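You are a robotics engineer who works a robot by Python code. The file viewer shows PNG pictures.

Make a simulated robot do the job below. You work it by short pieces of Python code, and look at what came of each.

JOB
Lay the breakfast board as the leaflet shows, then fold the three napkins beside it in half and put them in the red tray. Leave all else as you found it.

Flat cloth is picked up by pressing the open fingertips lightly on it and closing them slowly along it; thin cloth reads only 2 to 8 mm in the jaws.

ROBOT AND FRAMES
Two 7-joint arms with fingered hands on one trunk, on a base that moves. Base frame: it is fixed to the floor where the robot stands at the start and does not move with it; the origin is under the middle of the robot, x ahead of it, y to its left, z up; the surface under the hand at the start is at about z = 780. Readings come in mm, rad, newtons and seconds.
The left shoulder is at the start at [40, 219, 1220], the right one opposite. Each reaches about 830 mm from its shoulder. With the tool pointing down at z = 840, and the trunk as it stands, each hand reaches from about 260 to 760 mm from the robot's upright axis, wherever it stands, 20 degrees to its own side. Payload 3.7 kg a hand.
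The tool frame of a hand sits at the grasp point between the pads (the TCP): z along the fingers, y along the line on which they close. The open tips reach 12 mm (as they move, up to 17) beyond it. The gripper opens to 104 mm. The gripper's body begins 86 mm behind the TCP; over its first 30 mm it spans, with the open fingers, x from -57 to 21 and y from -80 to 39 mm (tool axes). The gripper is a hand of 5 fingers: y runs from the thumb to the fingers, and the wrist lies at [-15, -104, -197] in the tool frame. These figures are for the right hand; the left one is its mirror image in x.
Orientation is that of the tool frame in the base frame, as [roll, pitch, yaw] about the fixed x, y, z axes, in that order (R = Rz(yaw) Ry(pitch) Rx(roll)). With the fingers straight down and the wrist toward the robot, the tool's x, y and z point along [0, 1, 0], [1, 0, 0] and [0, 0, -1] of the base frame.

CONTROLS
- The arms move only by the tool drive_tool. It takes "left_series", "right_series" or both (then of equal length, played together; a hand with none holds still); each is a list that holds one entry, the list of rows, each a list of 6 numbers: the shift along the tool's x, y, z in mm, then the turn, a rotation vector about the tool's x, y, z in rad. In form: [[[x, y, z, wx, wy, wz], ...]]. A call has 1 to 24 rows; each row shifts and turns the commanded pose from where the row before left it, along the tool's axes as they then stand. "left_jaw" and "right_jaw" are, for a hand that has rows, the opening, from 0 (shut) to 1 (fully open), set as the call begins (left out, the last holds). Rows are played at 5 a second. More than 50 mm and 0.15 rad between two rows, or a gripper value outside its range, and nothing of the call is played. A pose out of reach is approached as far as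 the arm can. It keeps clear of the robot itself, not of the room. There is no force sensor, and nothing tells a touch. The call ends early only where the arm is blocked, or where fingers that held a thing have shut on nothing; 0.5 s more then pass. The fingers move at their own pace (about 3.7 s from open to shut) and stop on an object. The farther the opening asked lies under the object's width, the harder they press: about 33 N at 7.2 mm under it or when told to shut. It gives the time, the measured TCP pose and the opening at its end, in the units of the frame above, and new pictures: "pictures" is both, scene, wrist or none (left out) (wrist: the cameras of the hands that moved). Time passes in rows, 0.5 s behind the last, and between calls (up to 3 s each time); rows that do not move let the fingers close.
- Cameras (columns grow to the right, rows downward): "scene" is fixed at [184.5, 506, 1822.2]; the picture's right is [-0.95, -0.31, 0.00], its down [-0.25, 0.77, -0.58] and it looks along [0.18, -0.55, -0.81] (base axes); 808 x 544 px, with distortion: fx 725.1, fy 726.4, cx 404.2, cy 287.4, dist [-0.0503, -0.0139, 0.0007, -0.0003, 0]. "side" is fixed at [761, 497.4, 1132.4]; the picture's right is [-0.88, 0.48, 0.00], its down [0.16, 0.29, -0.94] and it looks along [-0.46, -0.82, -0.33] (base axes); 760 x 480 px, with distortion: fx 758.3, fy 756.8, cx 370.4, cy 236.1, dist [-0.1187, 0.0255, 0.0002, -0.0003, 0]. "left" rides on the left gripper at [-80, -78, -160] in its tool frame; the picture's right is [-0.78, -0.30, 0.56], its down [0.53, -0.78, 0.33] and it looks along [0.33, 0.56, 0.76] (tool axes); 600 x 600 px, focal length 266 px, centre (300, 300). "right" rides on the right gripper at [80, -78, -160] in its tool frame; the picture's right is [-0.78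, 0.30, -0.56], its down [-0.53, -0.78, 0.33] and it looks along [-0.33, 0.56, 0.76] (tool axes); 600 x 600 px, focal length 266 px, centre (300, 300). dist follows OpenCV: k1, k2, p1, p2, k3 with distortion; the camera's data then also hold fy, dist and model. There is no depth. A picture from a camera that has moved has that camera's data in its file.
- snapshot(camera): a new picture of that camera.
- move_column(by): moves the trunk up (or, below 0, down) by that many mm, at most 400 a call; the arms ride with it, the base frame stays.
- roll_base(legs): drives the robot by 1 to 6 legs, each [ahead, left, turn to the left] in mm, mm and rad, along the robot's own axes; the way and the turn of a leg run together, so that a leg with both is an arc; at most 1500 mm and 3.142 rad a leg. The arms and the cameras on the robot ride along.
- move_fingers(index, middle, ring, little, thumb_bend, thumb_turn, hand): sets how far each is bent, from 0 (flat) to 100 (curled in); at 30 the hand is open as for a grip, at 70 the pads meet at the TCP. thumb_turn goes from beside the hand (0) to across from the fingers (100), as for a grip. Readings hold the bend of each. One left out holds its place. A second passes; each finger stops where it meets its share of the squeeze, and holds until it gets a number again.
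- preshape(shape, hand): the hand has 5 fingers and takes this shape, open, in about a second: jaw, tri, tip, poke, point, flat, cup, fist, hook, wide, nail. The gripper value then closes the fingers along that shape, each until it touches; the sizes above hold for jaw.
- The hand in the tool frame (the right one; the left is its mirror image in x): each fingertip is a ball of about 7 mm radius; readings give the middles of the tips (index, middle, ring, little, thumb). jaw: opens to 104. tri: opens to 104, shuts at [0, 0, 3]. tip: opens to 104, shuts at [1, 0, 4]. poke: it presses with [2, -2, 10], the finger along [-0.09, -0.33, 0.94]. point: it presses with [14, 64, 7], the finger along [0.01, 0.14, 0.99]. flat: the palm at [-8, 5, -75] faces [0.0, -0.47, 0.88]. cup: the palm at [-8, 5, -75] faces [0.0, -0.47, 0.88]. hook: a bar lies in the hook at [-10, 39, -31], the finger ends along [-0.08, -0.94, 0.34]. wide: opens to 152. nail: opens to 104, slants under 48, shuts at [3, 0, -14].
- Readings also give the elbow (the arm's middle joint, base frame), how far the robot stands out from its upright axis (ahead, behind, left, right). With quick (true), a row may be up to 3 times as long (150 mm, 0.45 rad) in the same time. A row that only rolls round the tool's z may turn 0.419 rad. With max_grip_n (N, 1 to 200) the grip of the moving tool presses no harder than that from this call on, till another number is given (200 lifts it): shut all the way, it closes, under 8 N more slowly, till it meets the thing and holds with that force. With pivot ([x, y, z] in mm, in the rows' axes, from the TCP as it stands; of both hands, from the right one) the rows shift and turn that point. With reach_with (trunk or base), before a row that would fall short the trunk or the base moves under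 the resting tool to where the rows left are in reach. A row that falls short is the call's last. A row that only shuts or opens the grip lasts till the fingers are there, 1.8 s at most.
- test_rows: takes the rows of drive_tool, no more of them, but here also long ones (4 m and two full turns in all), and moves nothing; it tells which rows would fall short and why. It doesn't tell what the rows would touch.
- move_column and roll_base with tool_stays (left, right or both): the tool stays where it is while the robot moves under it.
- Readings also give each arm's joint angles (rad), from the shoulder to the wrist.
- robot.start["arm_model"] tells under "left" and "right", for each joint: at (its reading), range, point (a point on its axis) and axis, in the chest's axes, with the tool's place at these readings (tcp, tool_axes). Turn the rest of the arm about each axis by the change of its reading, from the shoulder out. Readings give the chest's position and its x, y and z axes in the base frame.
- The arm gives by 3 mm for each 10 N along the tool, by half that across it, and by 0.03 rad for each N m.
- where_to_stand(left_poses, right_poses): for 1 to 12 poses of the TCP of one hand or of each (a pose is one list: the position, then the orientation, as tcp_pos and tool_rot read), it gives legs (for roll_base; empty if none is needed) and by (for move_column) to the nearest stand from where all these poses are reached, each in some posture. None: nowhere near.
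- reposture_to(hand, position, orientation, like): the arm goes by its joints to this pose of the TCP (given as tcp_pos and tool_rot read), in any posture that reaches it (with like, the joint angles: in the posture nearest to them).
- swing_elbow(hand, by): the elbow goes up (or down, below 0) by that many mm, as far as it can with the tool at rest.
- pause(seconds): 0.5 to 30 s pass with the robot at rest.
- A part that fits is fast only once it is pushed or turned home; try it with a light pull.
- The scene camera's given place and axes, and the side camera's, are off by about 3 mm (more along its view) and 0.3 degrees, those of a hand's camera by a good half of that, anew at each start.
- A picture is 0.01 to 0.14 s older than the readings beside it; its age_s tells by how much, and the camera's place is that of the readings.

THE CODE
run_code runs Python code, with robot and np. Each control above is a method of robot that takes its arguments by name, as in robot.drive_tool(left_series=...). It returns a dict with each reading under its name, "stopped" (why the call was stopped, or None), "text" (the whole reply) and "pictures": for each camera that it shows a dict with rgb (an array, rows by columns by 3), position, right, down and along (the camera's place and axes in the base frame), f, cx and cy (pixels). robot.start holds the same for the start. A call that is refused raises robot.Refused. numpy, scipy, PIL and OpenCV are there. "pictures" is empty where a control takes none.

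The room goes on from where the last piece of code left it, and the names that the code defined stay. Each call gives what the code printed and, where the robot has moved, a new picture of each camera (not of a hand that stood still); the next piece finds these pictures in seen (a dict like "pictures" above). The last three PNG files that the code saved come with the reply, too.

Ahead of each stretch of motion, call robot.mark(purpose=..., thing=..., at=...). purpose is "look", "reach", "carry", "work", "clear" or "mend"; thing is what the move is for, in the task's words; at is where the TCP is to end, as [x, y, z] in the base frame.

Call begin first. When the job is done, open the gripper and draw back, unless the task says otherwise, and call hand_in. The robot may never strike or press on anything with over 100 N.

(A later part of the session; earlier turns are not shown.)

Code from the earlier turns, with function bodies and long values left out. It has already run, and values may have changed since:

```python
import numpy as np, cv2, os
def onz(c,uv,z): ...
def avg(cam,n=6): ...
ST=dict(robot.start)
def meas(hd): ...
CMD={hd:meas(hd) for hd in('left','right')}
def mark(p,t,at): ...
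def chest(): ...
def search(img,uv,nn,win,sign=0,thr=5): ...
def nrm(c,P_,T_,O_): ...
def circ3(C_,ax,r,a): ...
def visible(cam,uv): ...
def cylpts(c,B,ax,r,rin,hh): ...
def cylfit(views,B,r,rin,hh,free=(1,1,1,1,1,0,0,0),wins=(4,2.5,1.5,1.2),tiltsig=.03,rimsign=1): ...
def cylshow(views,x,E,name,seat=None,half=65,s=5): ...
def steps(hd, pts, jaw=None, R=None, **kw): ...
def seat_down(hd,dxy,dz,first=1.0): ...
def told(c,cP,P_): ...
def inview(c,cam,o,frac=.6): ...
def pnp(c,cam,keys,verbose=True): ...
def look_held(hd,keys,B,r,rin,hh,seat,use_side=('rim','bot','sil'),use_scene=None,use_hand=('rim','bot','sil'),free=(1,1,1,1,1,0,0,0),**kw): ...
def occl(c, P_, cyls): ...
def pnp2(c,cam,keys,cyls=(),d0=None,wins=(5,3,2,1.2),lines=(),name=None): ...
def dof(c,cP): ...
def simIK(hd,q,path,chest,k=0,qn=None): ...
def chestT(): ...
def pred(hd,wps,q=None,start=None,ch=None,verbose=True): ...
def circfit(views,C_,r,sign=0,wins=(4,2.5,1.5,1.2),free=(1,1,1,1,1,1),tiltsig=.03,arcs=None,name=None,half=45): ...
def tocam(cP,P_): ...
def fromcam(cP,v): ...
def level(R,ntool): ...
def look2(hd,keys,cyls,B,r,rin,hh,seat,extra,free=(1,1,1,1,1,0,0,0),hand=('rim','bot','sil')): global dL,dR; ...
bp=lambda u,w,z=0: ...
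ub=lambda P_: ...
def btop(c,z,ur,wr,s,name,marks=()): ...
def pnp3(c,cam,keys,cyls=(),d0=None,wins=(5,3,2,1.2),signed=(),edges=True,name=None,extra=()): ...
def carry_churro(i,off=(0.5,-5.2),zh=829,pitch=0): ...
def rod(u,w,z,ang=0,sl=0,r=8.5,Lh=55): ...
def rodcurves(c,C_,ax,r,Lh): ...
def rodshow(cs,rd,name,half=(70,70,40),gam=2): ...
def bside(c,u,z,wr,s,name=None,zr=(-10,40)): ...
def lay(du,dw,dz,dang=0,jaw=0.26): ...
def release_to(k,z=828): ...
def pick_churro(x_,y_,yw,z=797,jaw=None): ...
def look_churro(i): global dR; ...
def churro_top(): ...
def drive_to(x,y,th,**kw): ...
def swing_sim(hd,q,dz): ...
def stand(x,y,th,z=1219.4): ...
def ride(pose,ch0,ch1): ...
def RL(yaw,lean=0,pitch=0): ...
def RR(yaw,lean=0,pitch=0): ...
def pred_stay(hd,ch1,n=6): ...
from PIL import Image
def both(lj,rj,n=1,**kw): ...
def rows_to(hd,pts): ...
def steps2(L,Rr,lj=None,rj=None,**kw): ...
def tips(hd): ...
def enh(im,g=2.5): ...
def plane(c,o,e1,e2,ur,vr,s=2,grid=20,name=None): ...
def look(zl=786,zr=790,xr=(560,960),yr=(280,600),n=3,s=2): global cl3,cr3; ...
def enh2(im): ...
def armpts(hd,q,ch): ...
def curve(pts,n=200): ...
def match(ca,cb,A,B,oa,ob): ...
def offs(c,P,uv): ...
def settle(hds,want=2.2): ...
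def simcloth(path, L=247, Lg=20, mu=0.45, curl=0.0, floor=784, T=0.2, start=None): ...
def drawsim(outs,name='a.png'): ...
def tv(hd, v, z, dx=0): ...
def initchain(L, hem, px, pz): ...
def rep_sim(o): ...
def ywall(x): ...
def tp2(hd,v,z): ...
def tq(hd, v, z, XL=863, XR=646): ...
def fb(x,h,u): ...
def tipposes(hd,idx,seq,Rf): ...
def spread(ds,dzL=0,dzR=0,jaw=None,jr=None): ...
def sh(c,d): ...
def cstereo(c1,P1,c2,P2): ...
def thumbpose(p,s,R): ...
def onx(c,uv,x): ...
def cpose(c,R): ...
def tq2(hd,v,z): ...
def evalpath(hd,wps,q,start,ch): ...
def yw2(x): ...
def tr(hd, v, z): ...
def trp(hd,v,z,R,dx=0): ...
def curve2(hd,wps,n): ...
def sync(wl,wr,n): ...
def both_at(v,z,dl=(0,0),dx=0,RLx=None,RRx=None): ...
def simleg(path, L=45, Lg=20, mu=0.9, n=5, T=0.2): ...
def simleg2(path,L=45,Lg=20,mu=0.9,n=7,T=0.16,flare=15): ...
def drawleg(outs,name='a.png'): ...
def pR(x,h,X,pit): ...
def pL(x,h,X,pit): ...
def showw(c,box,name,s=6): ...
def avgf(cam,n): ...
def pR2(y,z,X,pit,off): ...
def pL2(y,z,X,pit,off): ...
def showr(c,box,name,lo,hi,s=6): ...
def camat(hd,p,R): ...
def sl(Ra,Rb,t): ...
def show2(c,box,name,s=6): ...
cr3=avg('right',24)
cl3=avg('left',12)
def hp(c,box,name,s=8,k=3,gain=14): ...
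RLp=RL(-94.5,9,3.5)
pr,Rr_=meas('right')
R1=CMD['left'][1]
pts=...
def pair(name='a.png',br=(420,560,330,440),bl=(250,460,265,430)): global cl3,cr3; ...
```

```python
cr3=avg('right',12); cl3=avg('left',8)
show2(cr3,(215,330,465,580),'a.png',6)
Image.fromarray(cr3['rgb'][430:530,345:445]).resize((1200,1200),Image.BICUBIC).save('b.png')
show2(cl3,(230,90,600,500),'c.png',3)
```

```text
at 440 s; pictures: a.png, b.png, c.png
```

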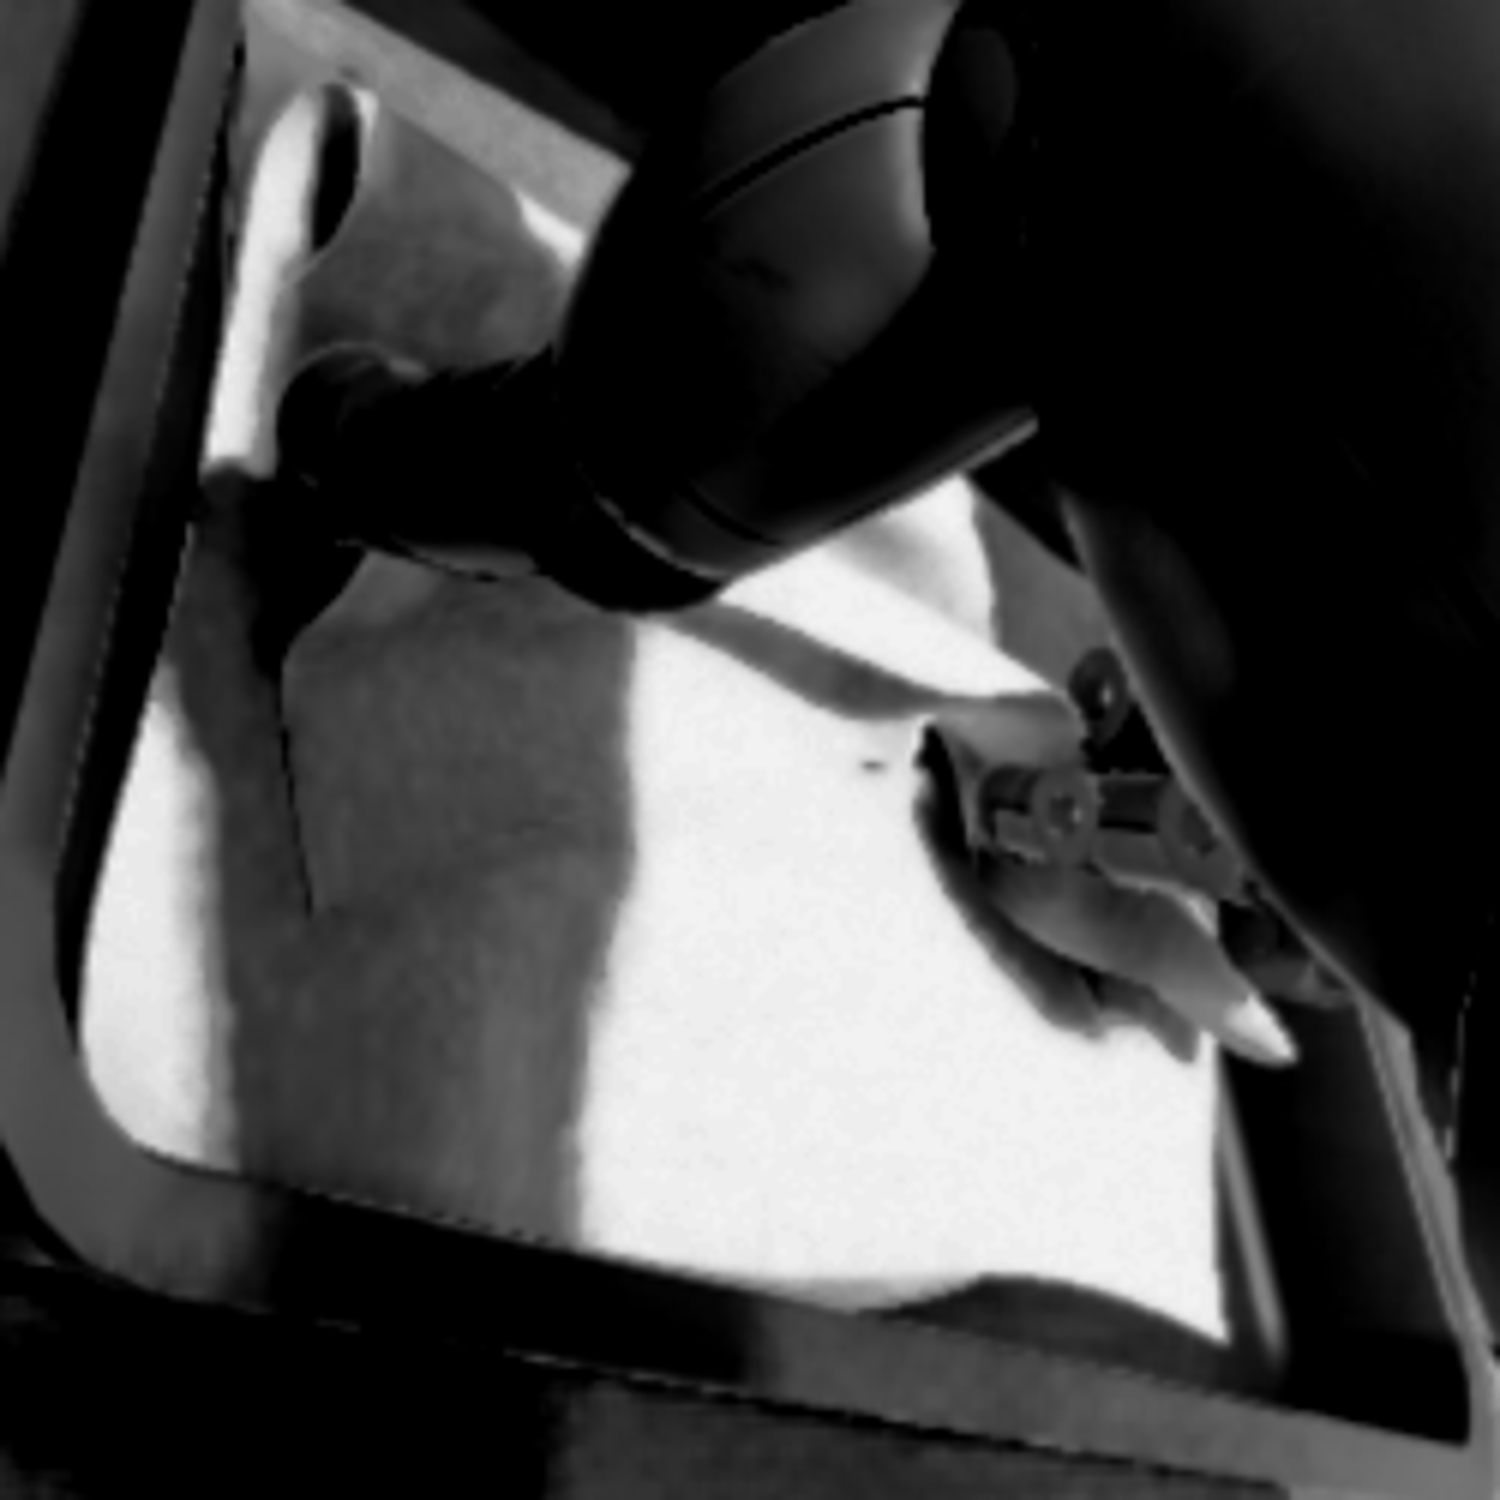

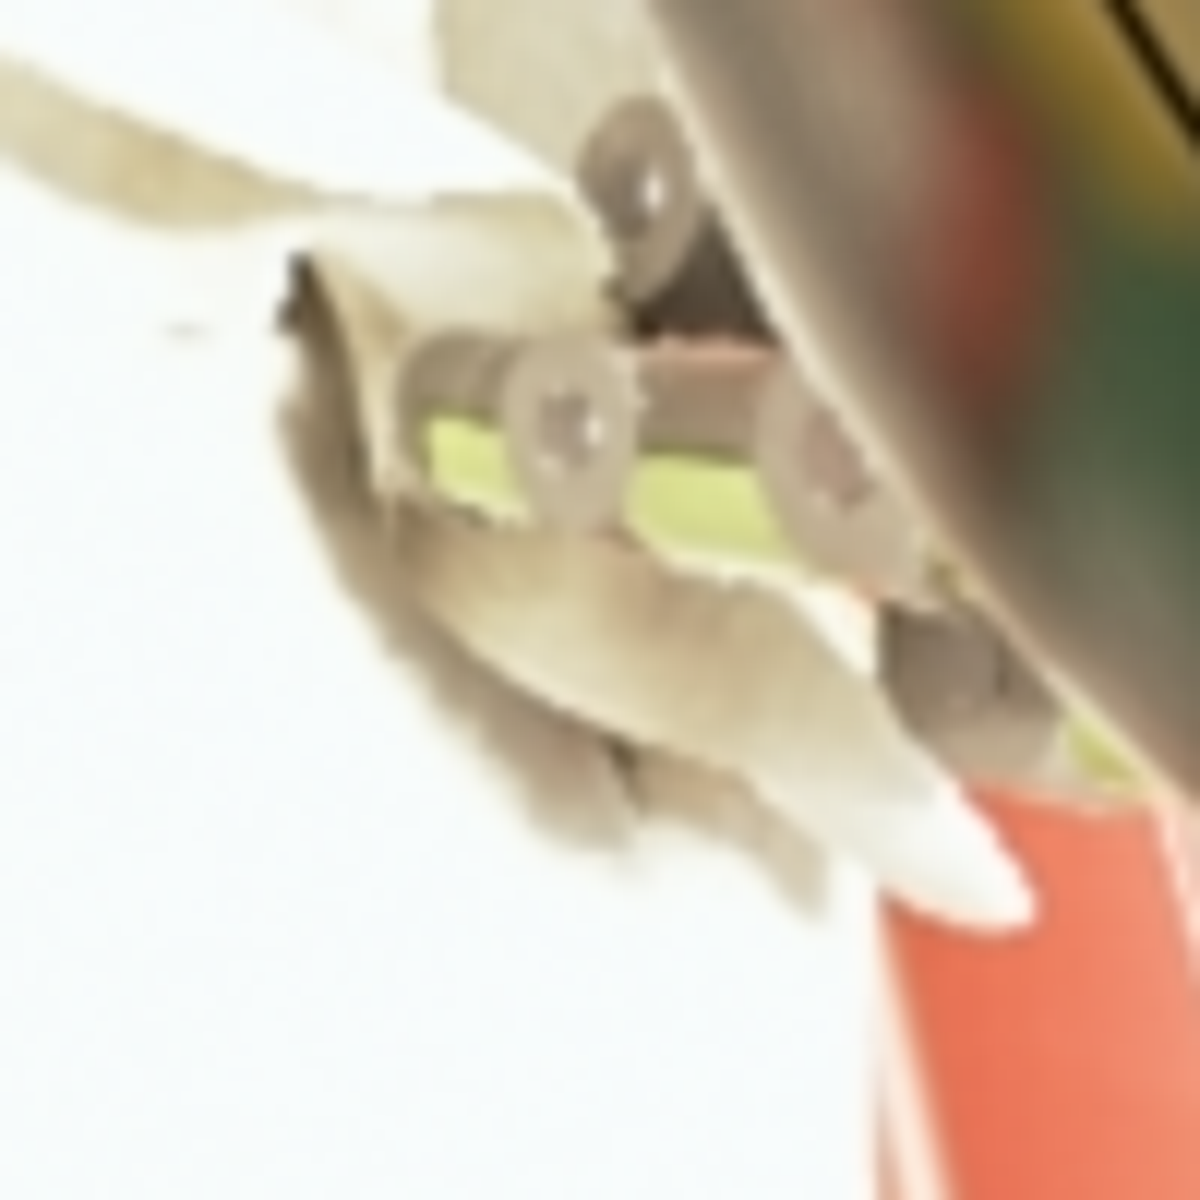

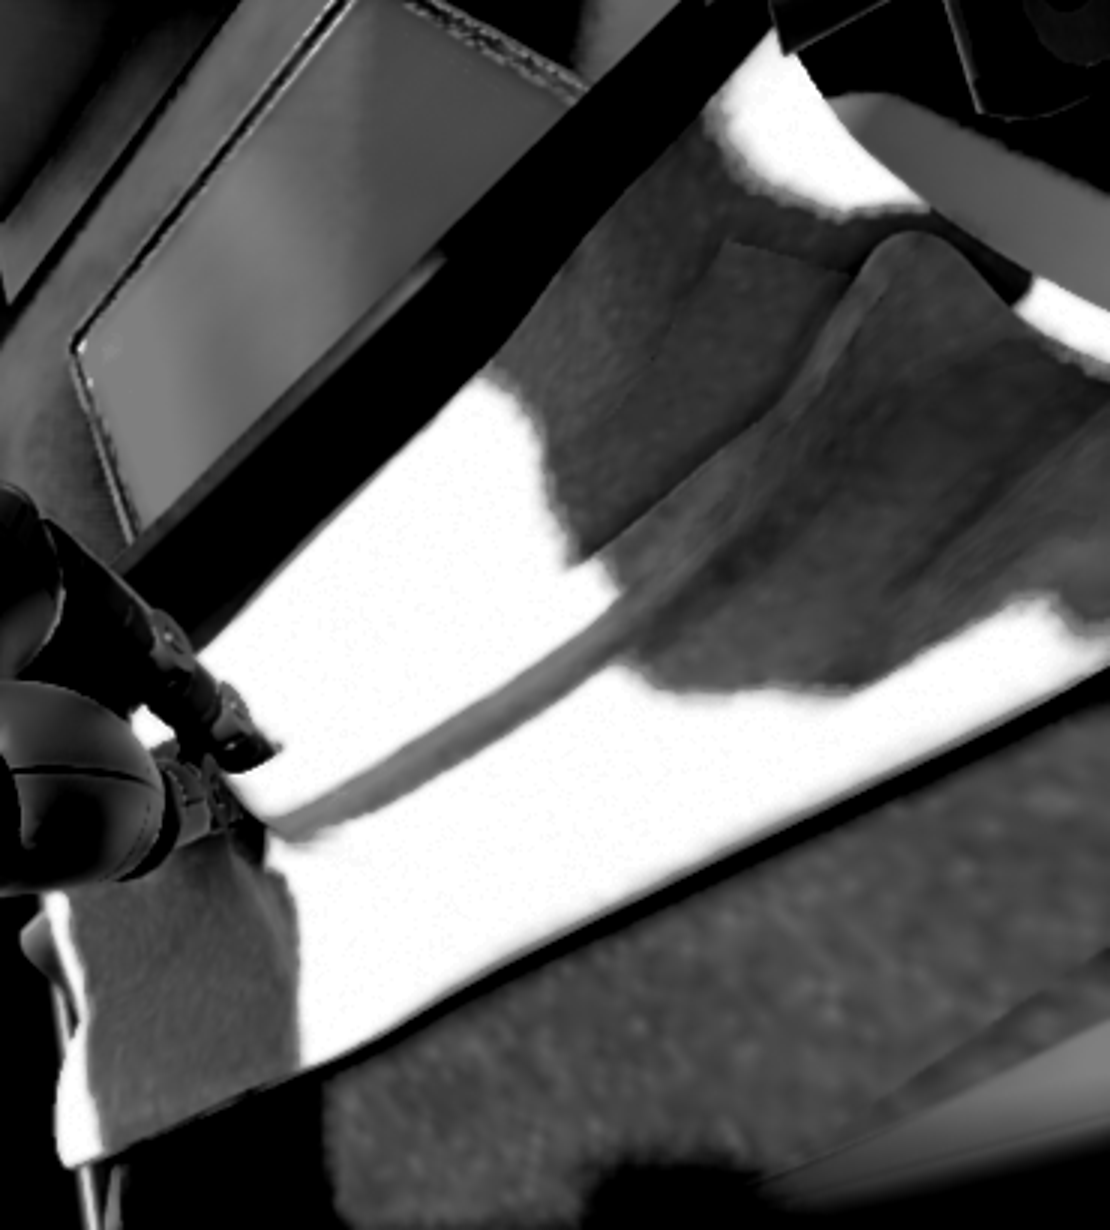

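```python
mark('mend','white napkin',(786,356,815))
r=steps2([(798,390,815.5),(795,381,816.5),(791.5,372,816.5),(788.5,364,816),(786.5,358,815.5),(786,356,815)],None); tips('left')
look(798,803,yr=(270,590),n=6)
show2(cr3,(215,330,465,580),'a.png',6)
show2(cl3,(230,90,600,560),'c.png',3)
```

```text
left t 442.0 pos [785.6 355.6 814.3] err [-0.4 -0.4 -0.7] [ 0.002  0.005 -0.006] w 0.0 q [1.122, 0.183, -1.405, 0.806, 1.789, -0.813, -1.204] stop None
left tool [[-4.2, 2.2, 5.0], [8.3, 0.0, 3.1]] base [[782.0, 353.4, 808.9], [794.2, 354.8, 812.5]]
at 442 s; pictures: scene, left, side, b.png, a.png, c.png
```

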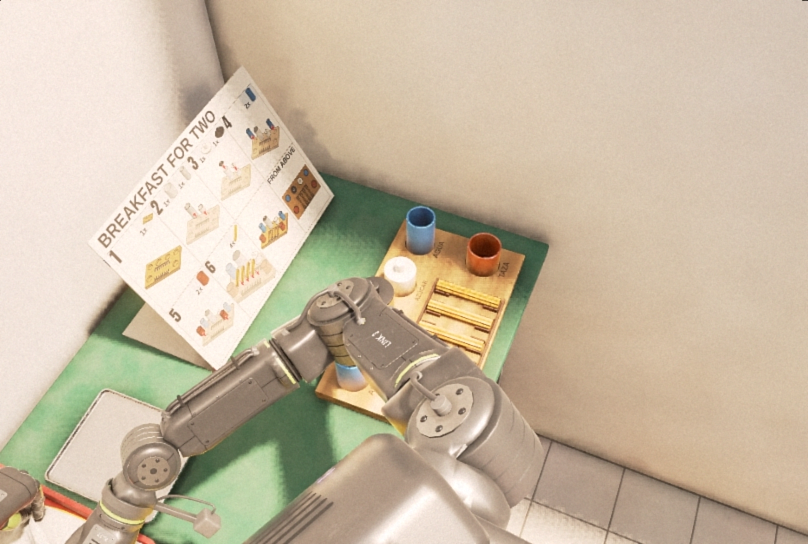

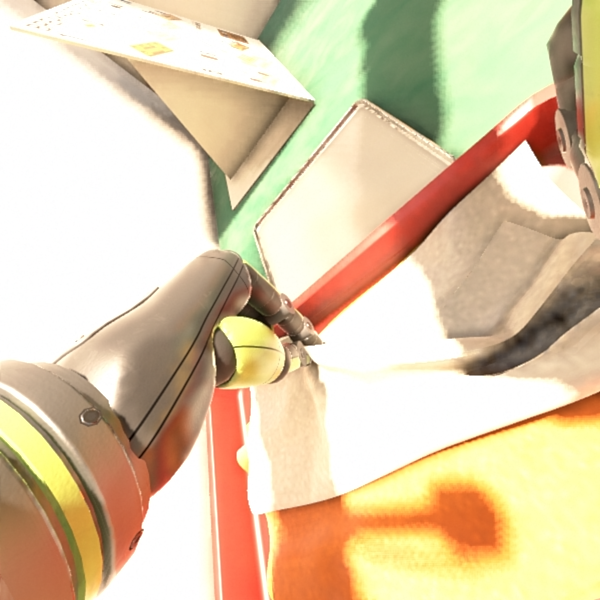

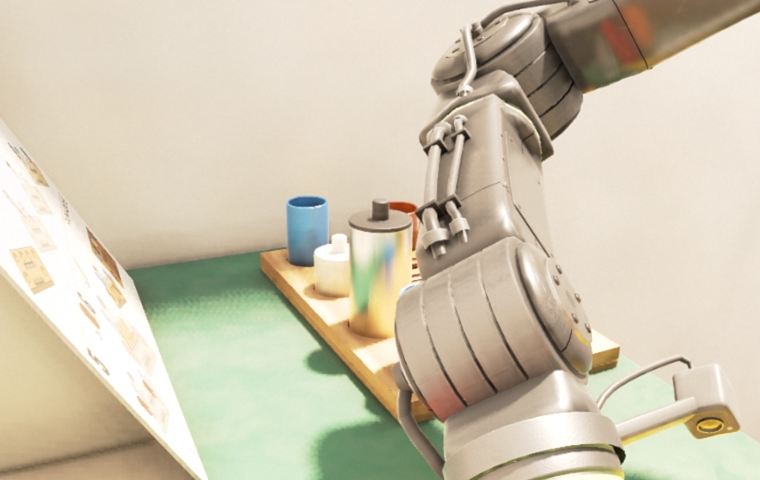

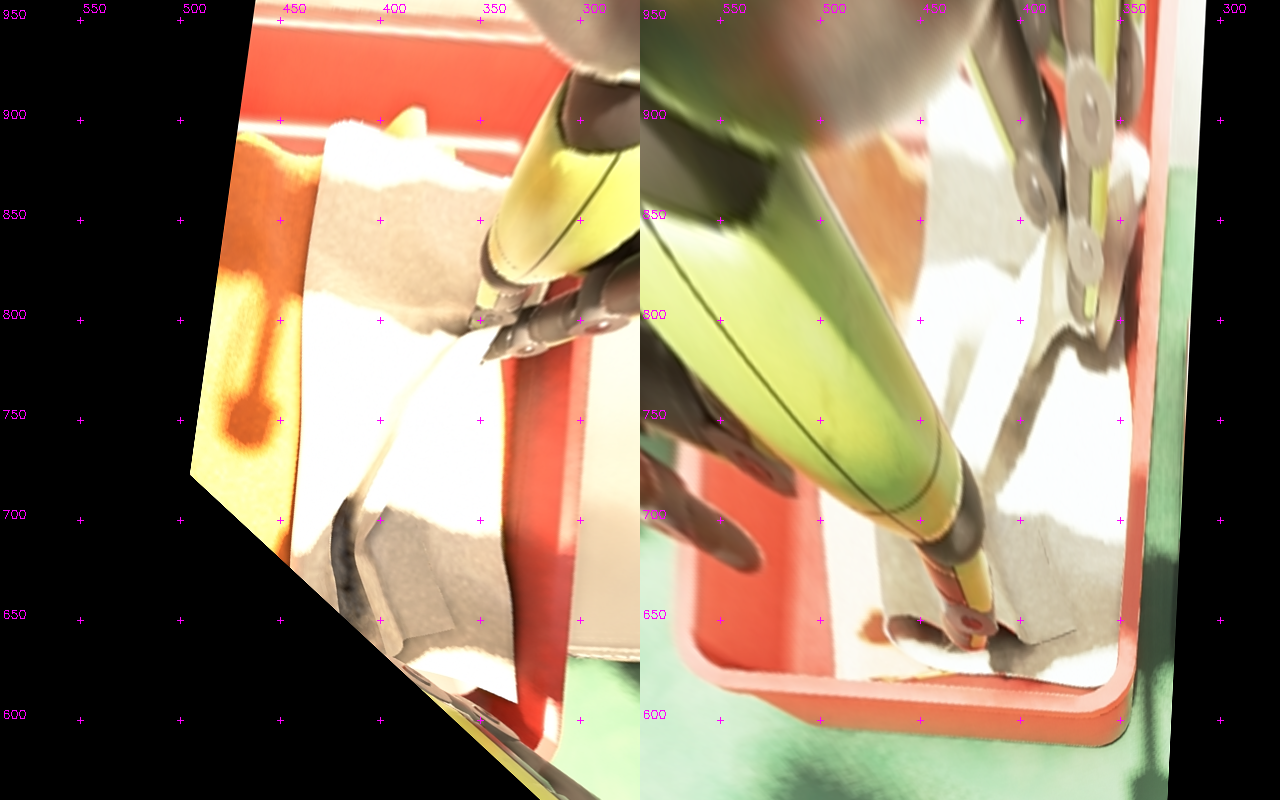

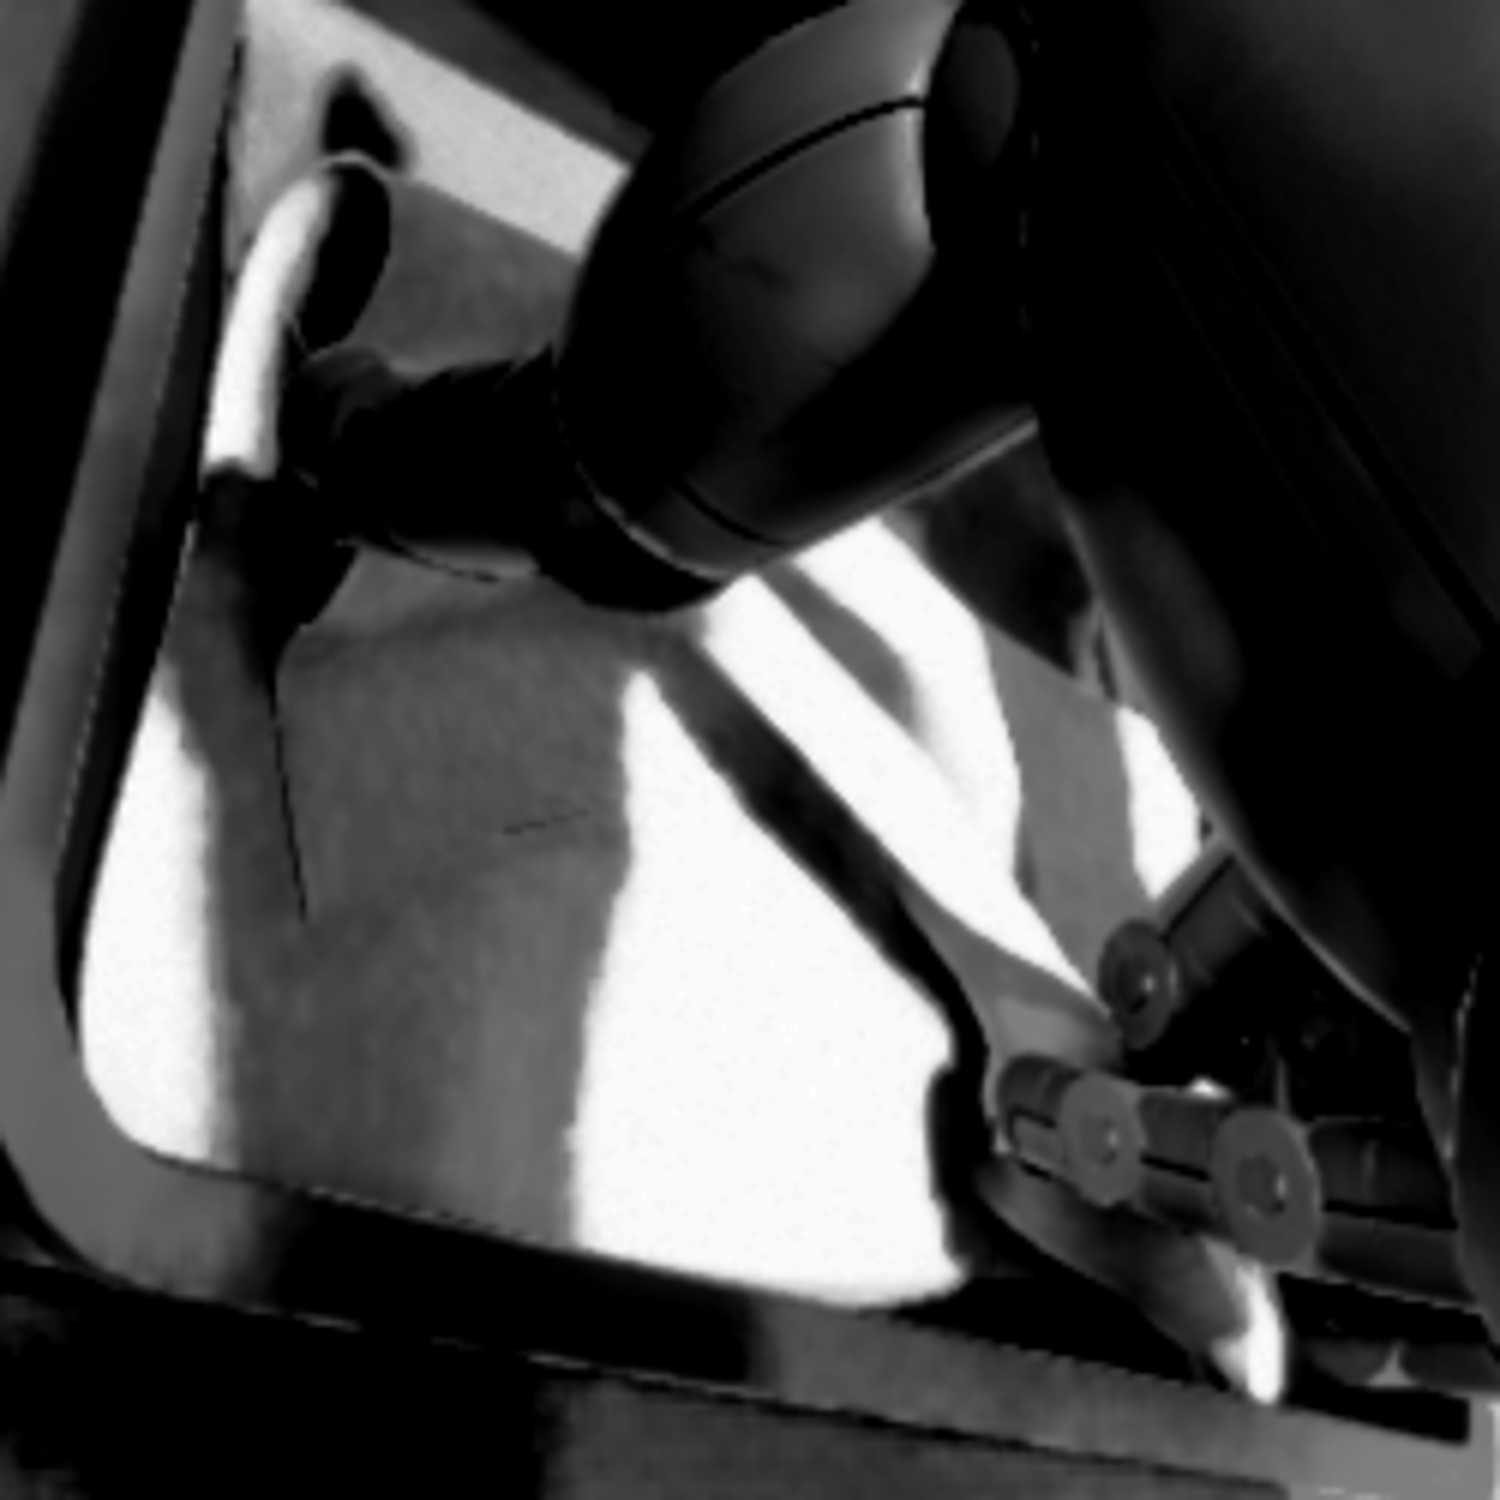

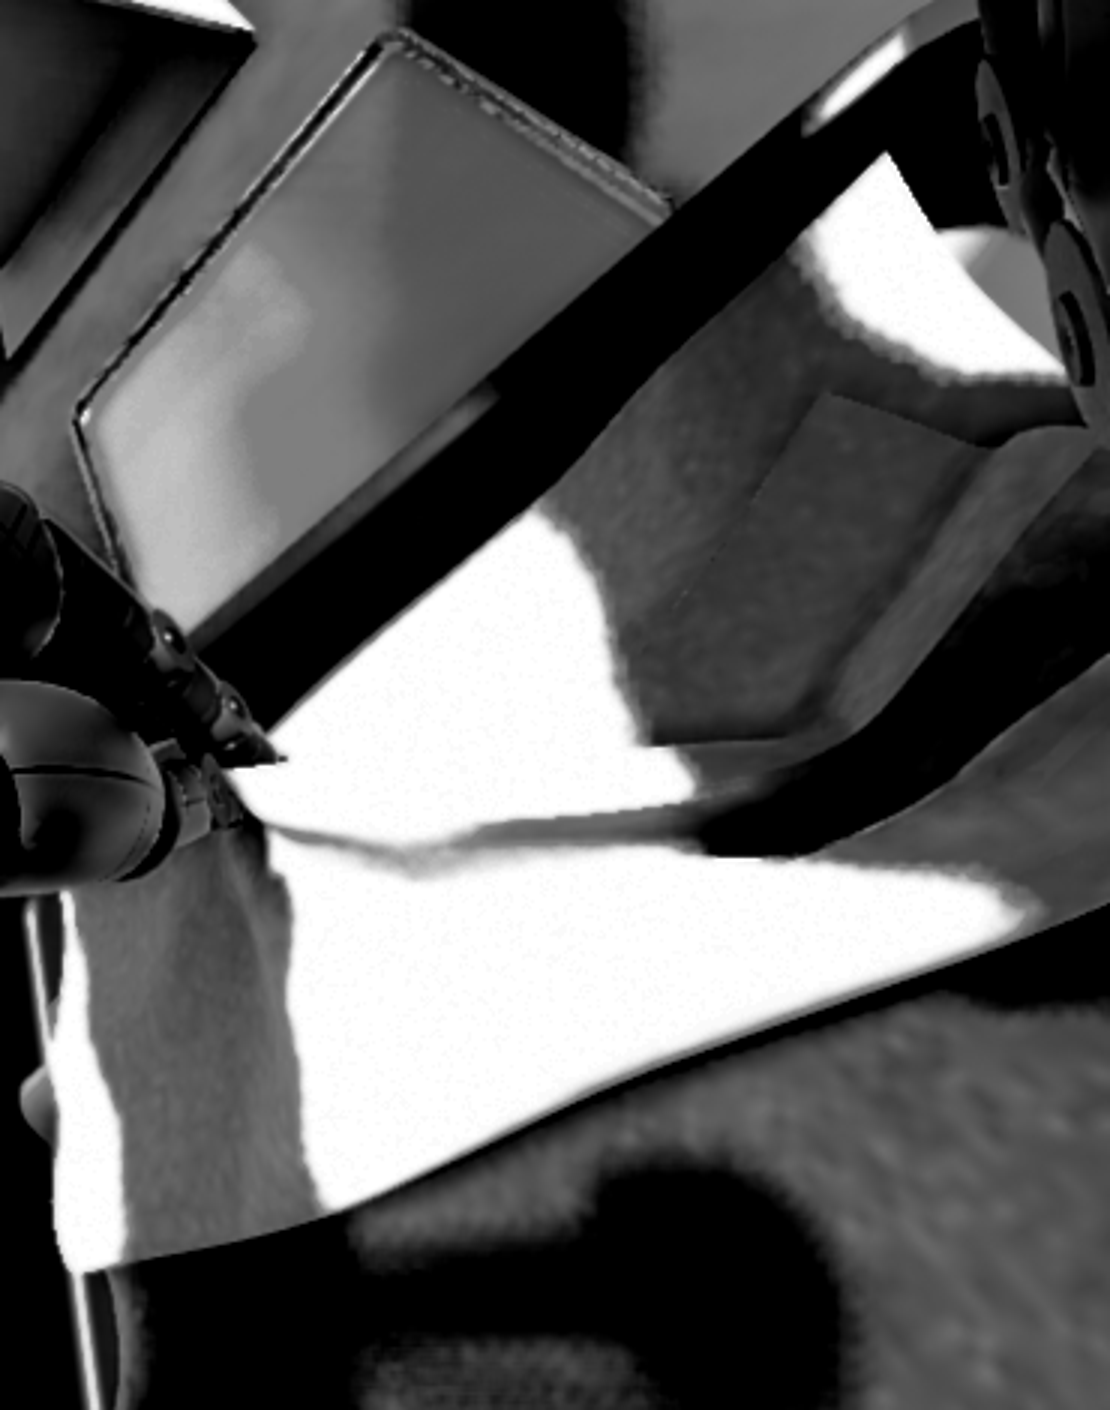

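```python
mark('mend','white napkin',(787,366,805))
r=steps2([(786,357,812),(786.3,360,809),(786.8,363.5,806.5),(787,366,805)],None); tips('left')
mark('clear','white napkin',(800,368,835))
r=steps2([tuple(CMD['left'][0])]*4,None,lj=0.2); tips('left')
r=steps2([(787,366,811),(787.5,366,820),(791,367,829),(800,368,835)],None)
look(798,803,yr=(270,590),n=6)
show2(cr3,(215,330,465,580),'a.png',6)
show2(cl3,(230,90,600,560),'c.png',3)
```

```text
left t 443.2 pos [786.8 366.2 804.2] err [-0.2  0.2 -0.8] [ 0.002  0.004 -0.004] w 0.0 q [1.101, 0.197, -1.389, 0.796, 1.794, -0.813, -1.243] stop None
left tool [[-4.2, 2.2, 5.0], [8.3, 0.0, 3.1]] base [[783.2, 364.0, 798.8], [795.4, 365.4, 802.4]]
left t 444.9 pos [786.7 365.9 804.3] err [-0.3 -0.1 -0.7] [ 0.002  0.004 -0.006] w 21.6 q [1.101, 0.197, -1.391, 0.796, 1.794, -0.813, -1.241] stop None
left tool [[0.1, 17.9, 4.0], [0.0, -17.6, 2.6]] base [[785.9, 347.8, 801.4], [788.6, 383.2, 800.7]]
left t 446.0 pos [799.1 367.7 834.9] err [-0.9 -0.3 -0.1] [ 0.002  0.004 -0.006] w 21.6 q [1.166, 0.209, -1.408, 0.806, 1.827, -0.852, -1.218] stop None
at 446 s; pictures: scene, left, side, b.png, a.png, c.png
```

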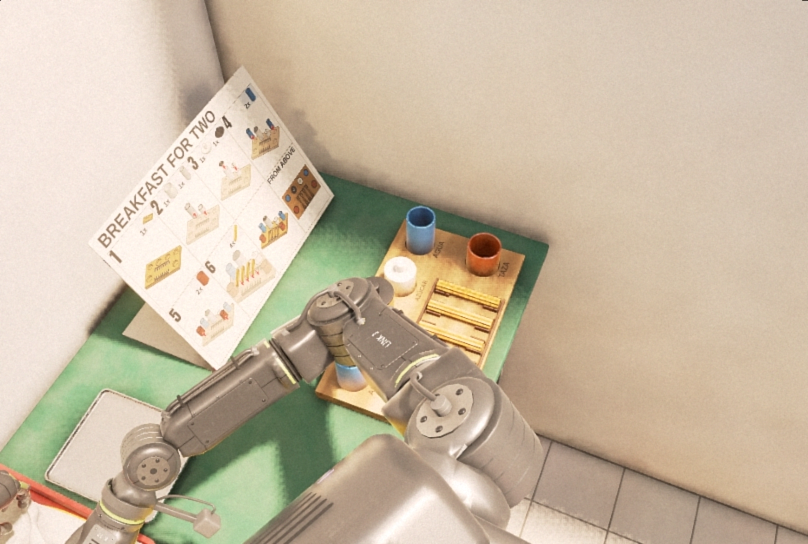

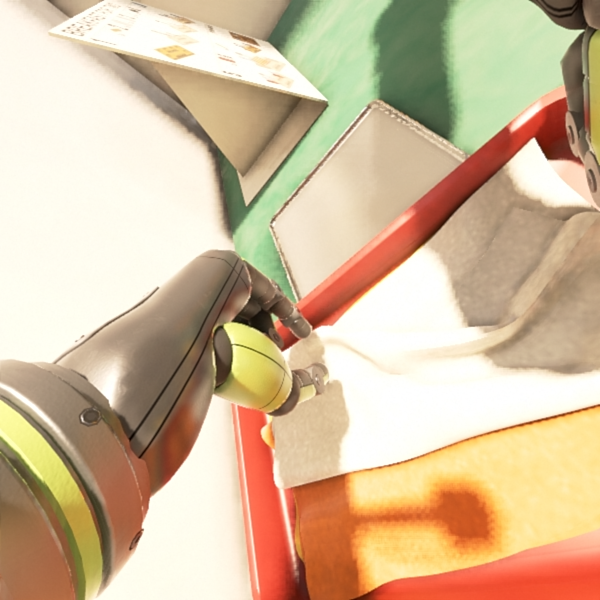

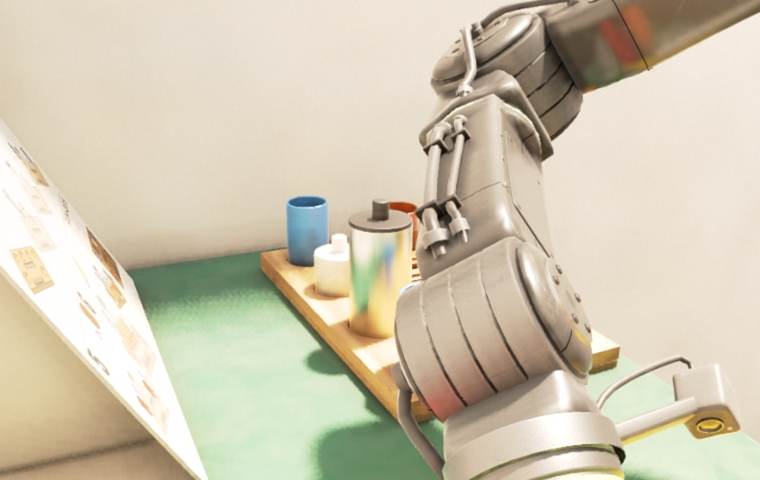

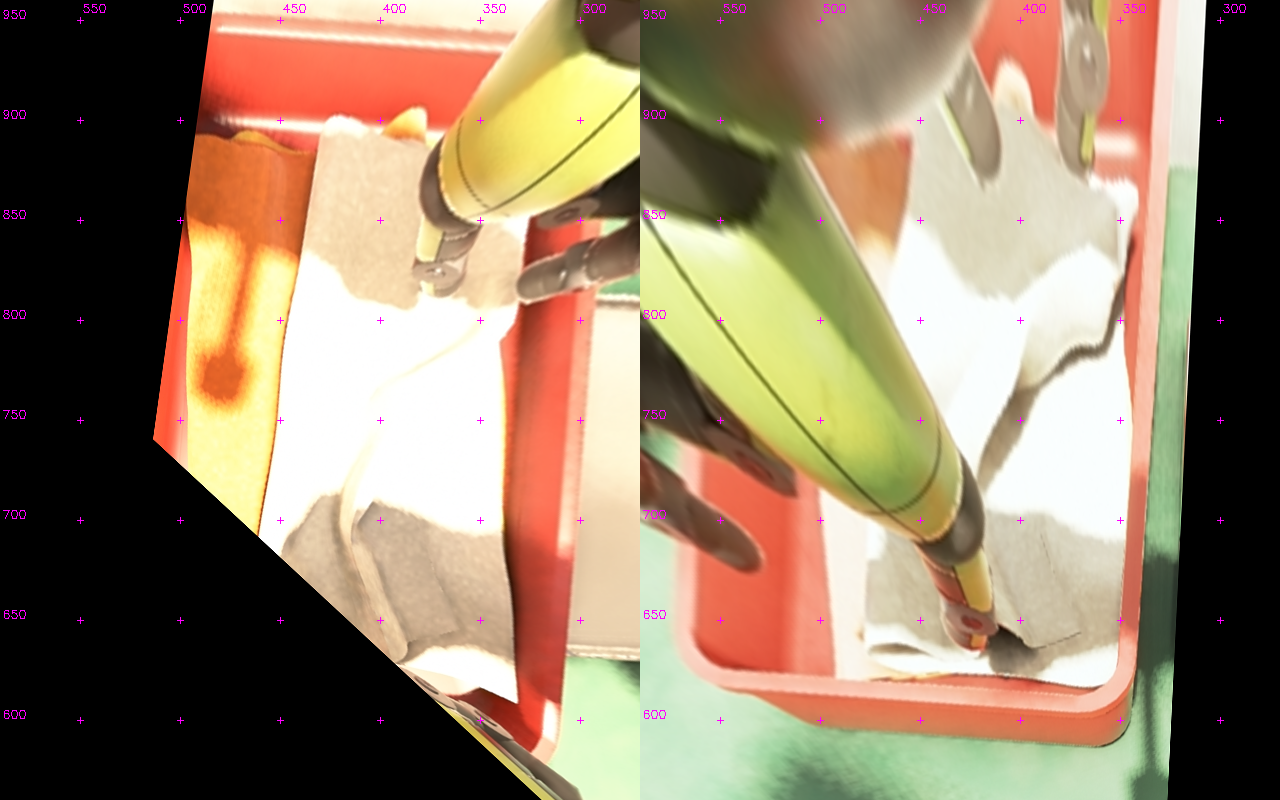

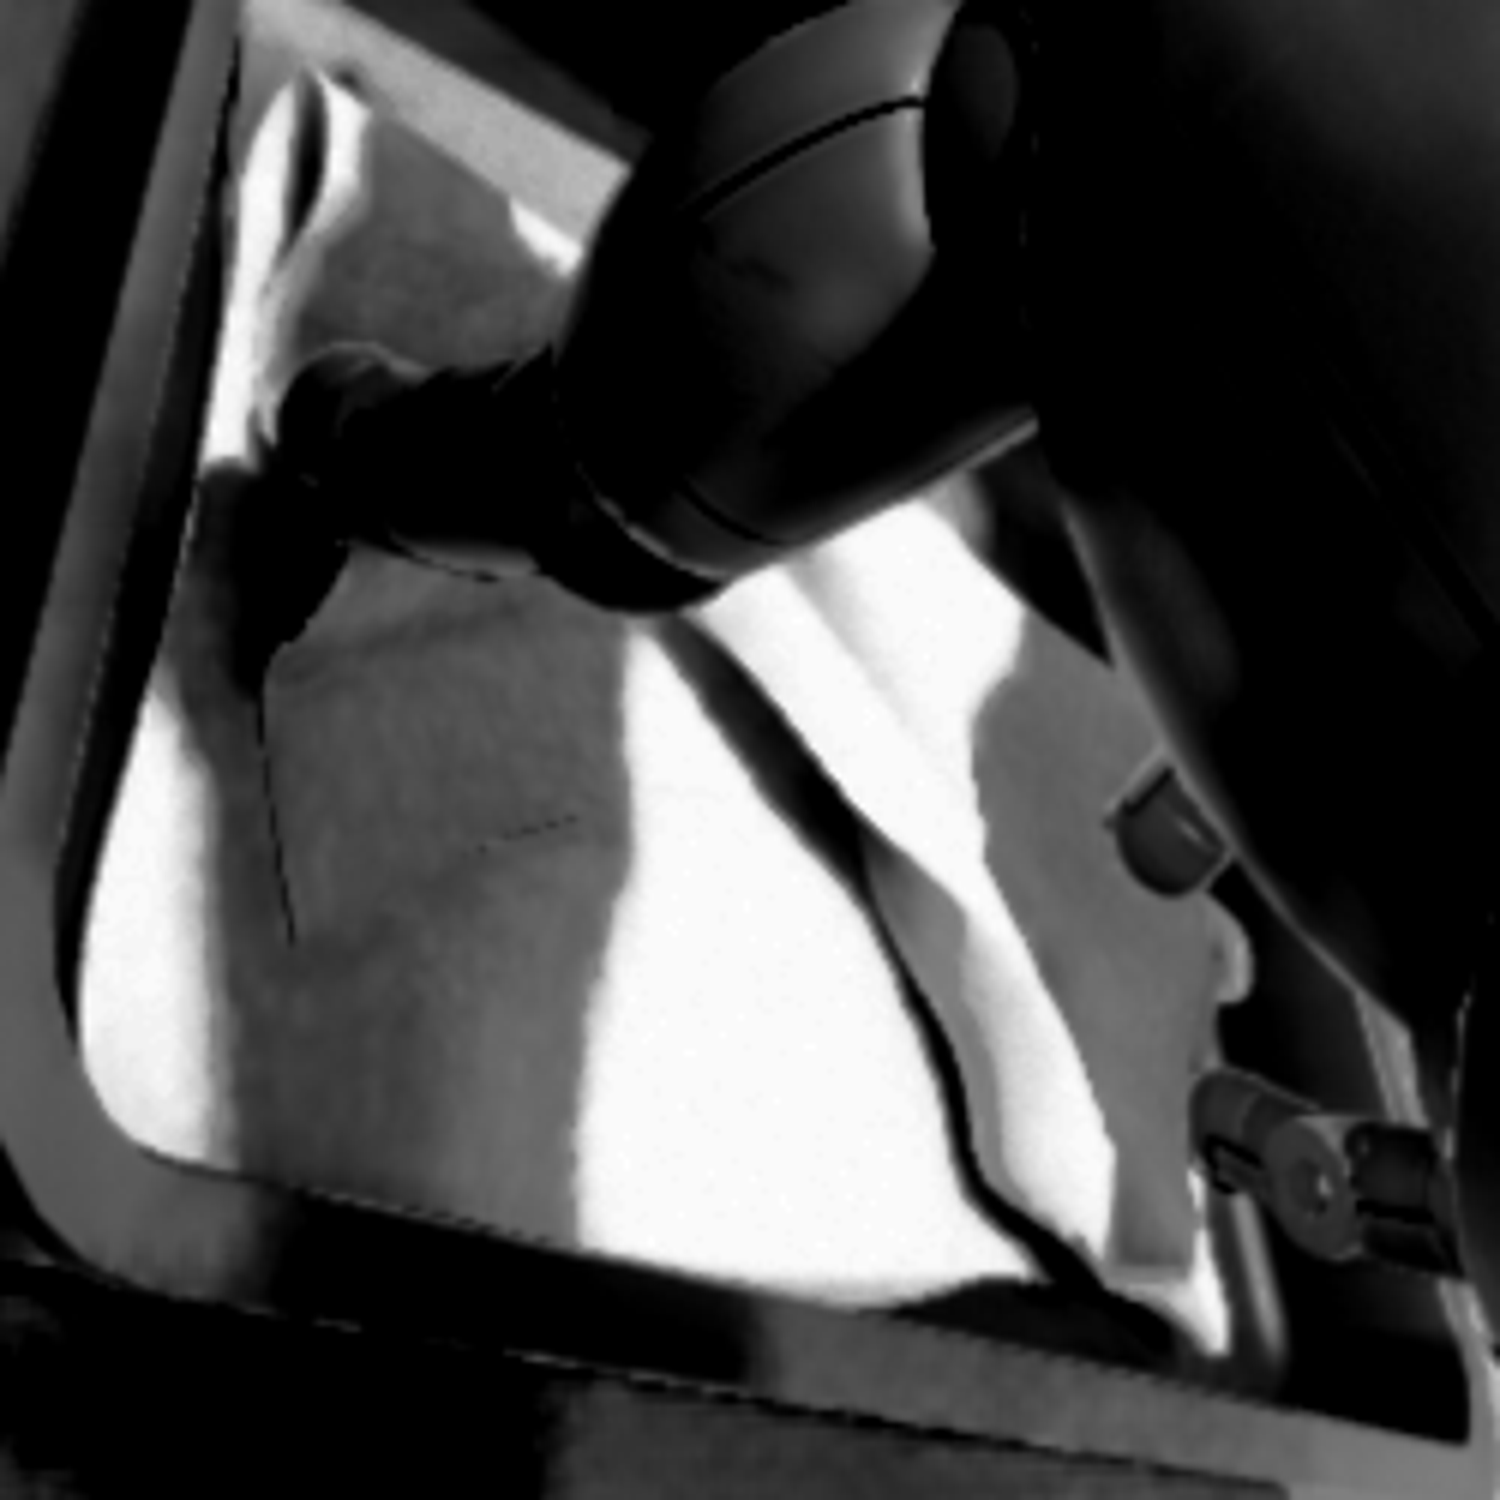

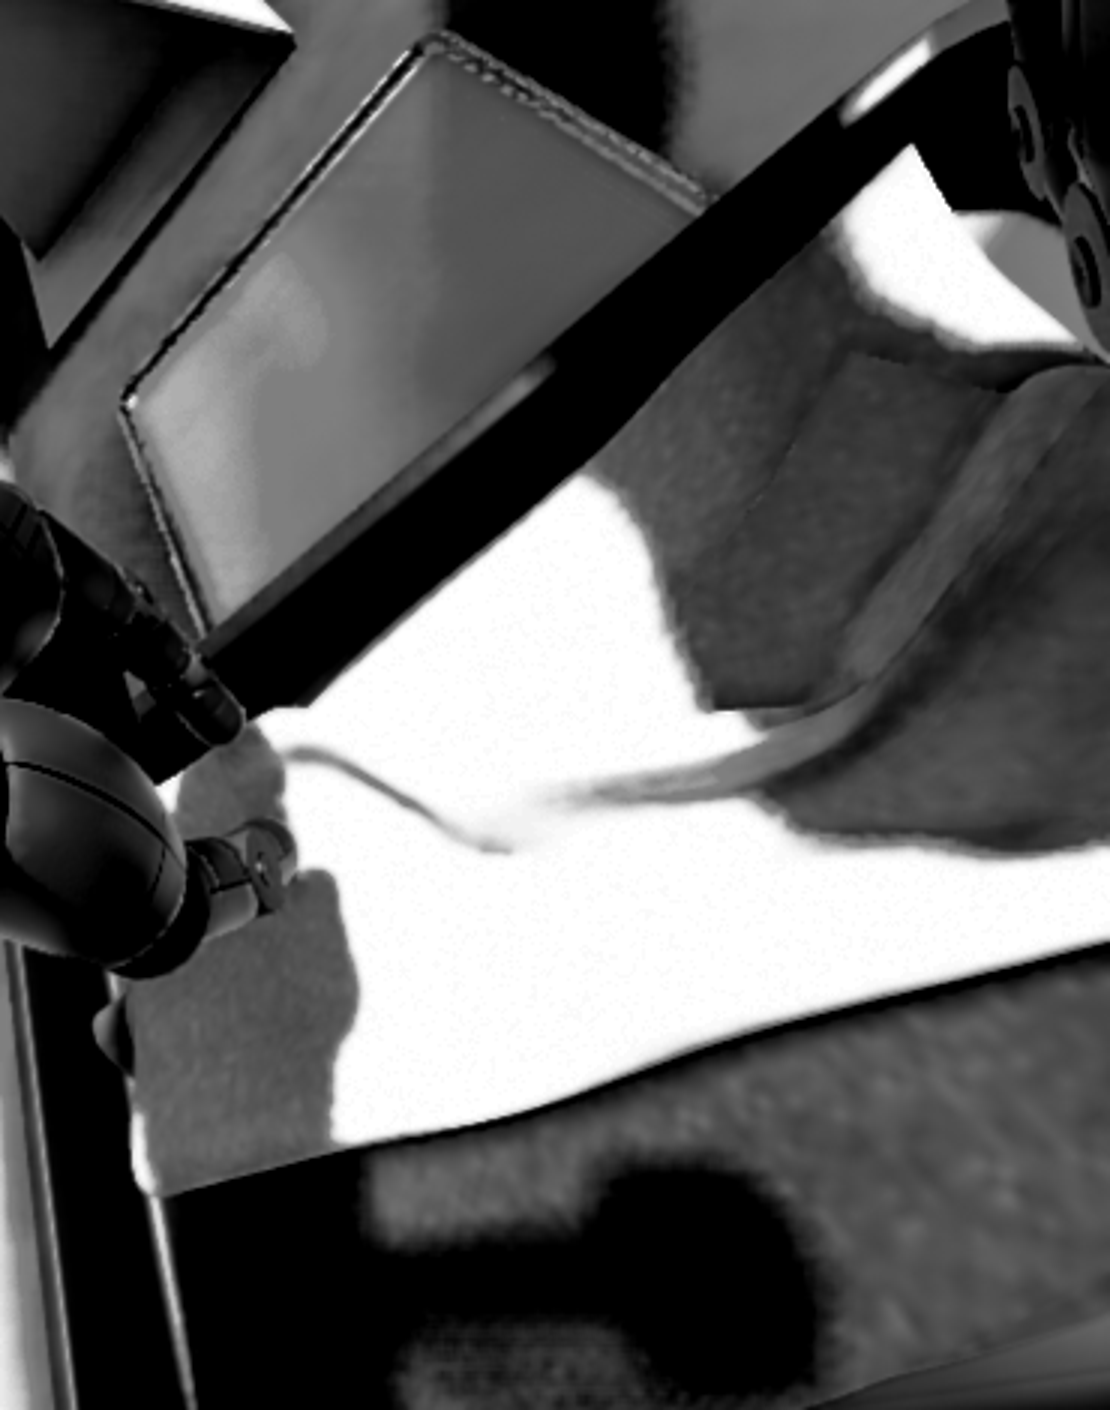

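```python
mark('mend','white napkin',(705.5,424.5,807))
RLv=RL(-94.5,23,-5); RRs=RR(71,9,-0.3)
Rl=CMD['left'][1]; Rr_=CMD['right'][1]
Lp=[((812,369,846),sl(Rl,RLv,.15)),((832,371,860),sl(Rl,RLv,.4)),((850,373,872),sl(Rl,RLv,.7)),((860,375,879),sl(Rl,RLv,.92))]+[((862,375,880),RLv)]*6
Rp=[((626,444.5,845),Rr_),((633,442,844),sl(Rr_,RRs,.12)),((648,438,842),sl(Rr_,RRs,.32)),((666,433,839),sl(Rr_,RRs,.55)),((684,429,836),sl(Rr_,RRs,.78)),((698,426,831),sl(Rr_,RRs,.95)),((704.5,424.7,824),RRs),((705.5,424.5,816),RRs),((705.5,424.5,810),RRs),((705.5,424.5,807),RRs)]
md=1e9
for (a,Ra),(b,Rb) in zip(Lp,Rp):
    cam=np.array(a)+Ra@np.array([-80,-78,-160.])
    md=min(md,min(np.linalg.norm(cam-(np.array(b)+Rb@np.array(k))) for k in [(-55,25,-95),(-58,-10,-110),(-58,-60,-129),(0,35,-90)]))
print('min cam-knuckle',md)
r=steps2(Lp,Rp,rj=0.36); tips('right'); print(ST['right_elbow'])
look(798,803,yr=(270,590),n=6)
show2(cr3,(110,220,440,540),'a.png',4)
```

```text
min cam-knuckle 65.02638429328758
left t 448.8 pos [862.1 374.4 879.5] err [ 0.1 -0.6 -0.5] [-0.    -0.001 -0.004] w 21.6 q [1.288, 0.176, -1.487, 0.784, 1.646, -0.777, -1.168] stop None
right t 448.8 pos [705.7 424.6 807.8] err [0.2 0.1 0.8] [ 0.002  0.001 -0.001] w 36.8 q [1.101, 0.304, -1.557, 1.337, 1.276, -0.696, -0.449] stop None
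right tool [[-0.7, 27.1, 3.7], [0.1, -26.6, 2.9]] base [[715.7, 449.8, 804.2], [697.4, 399.3, 805.0]]
[464.0, 120.0, 1080.0]
at 449 s; pictures: scene, right, left, side, b.png, a.png
```

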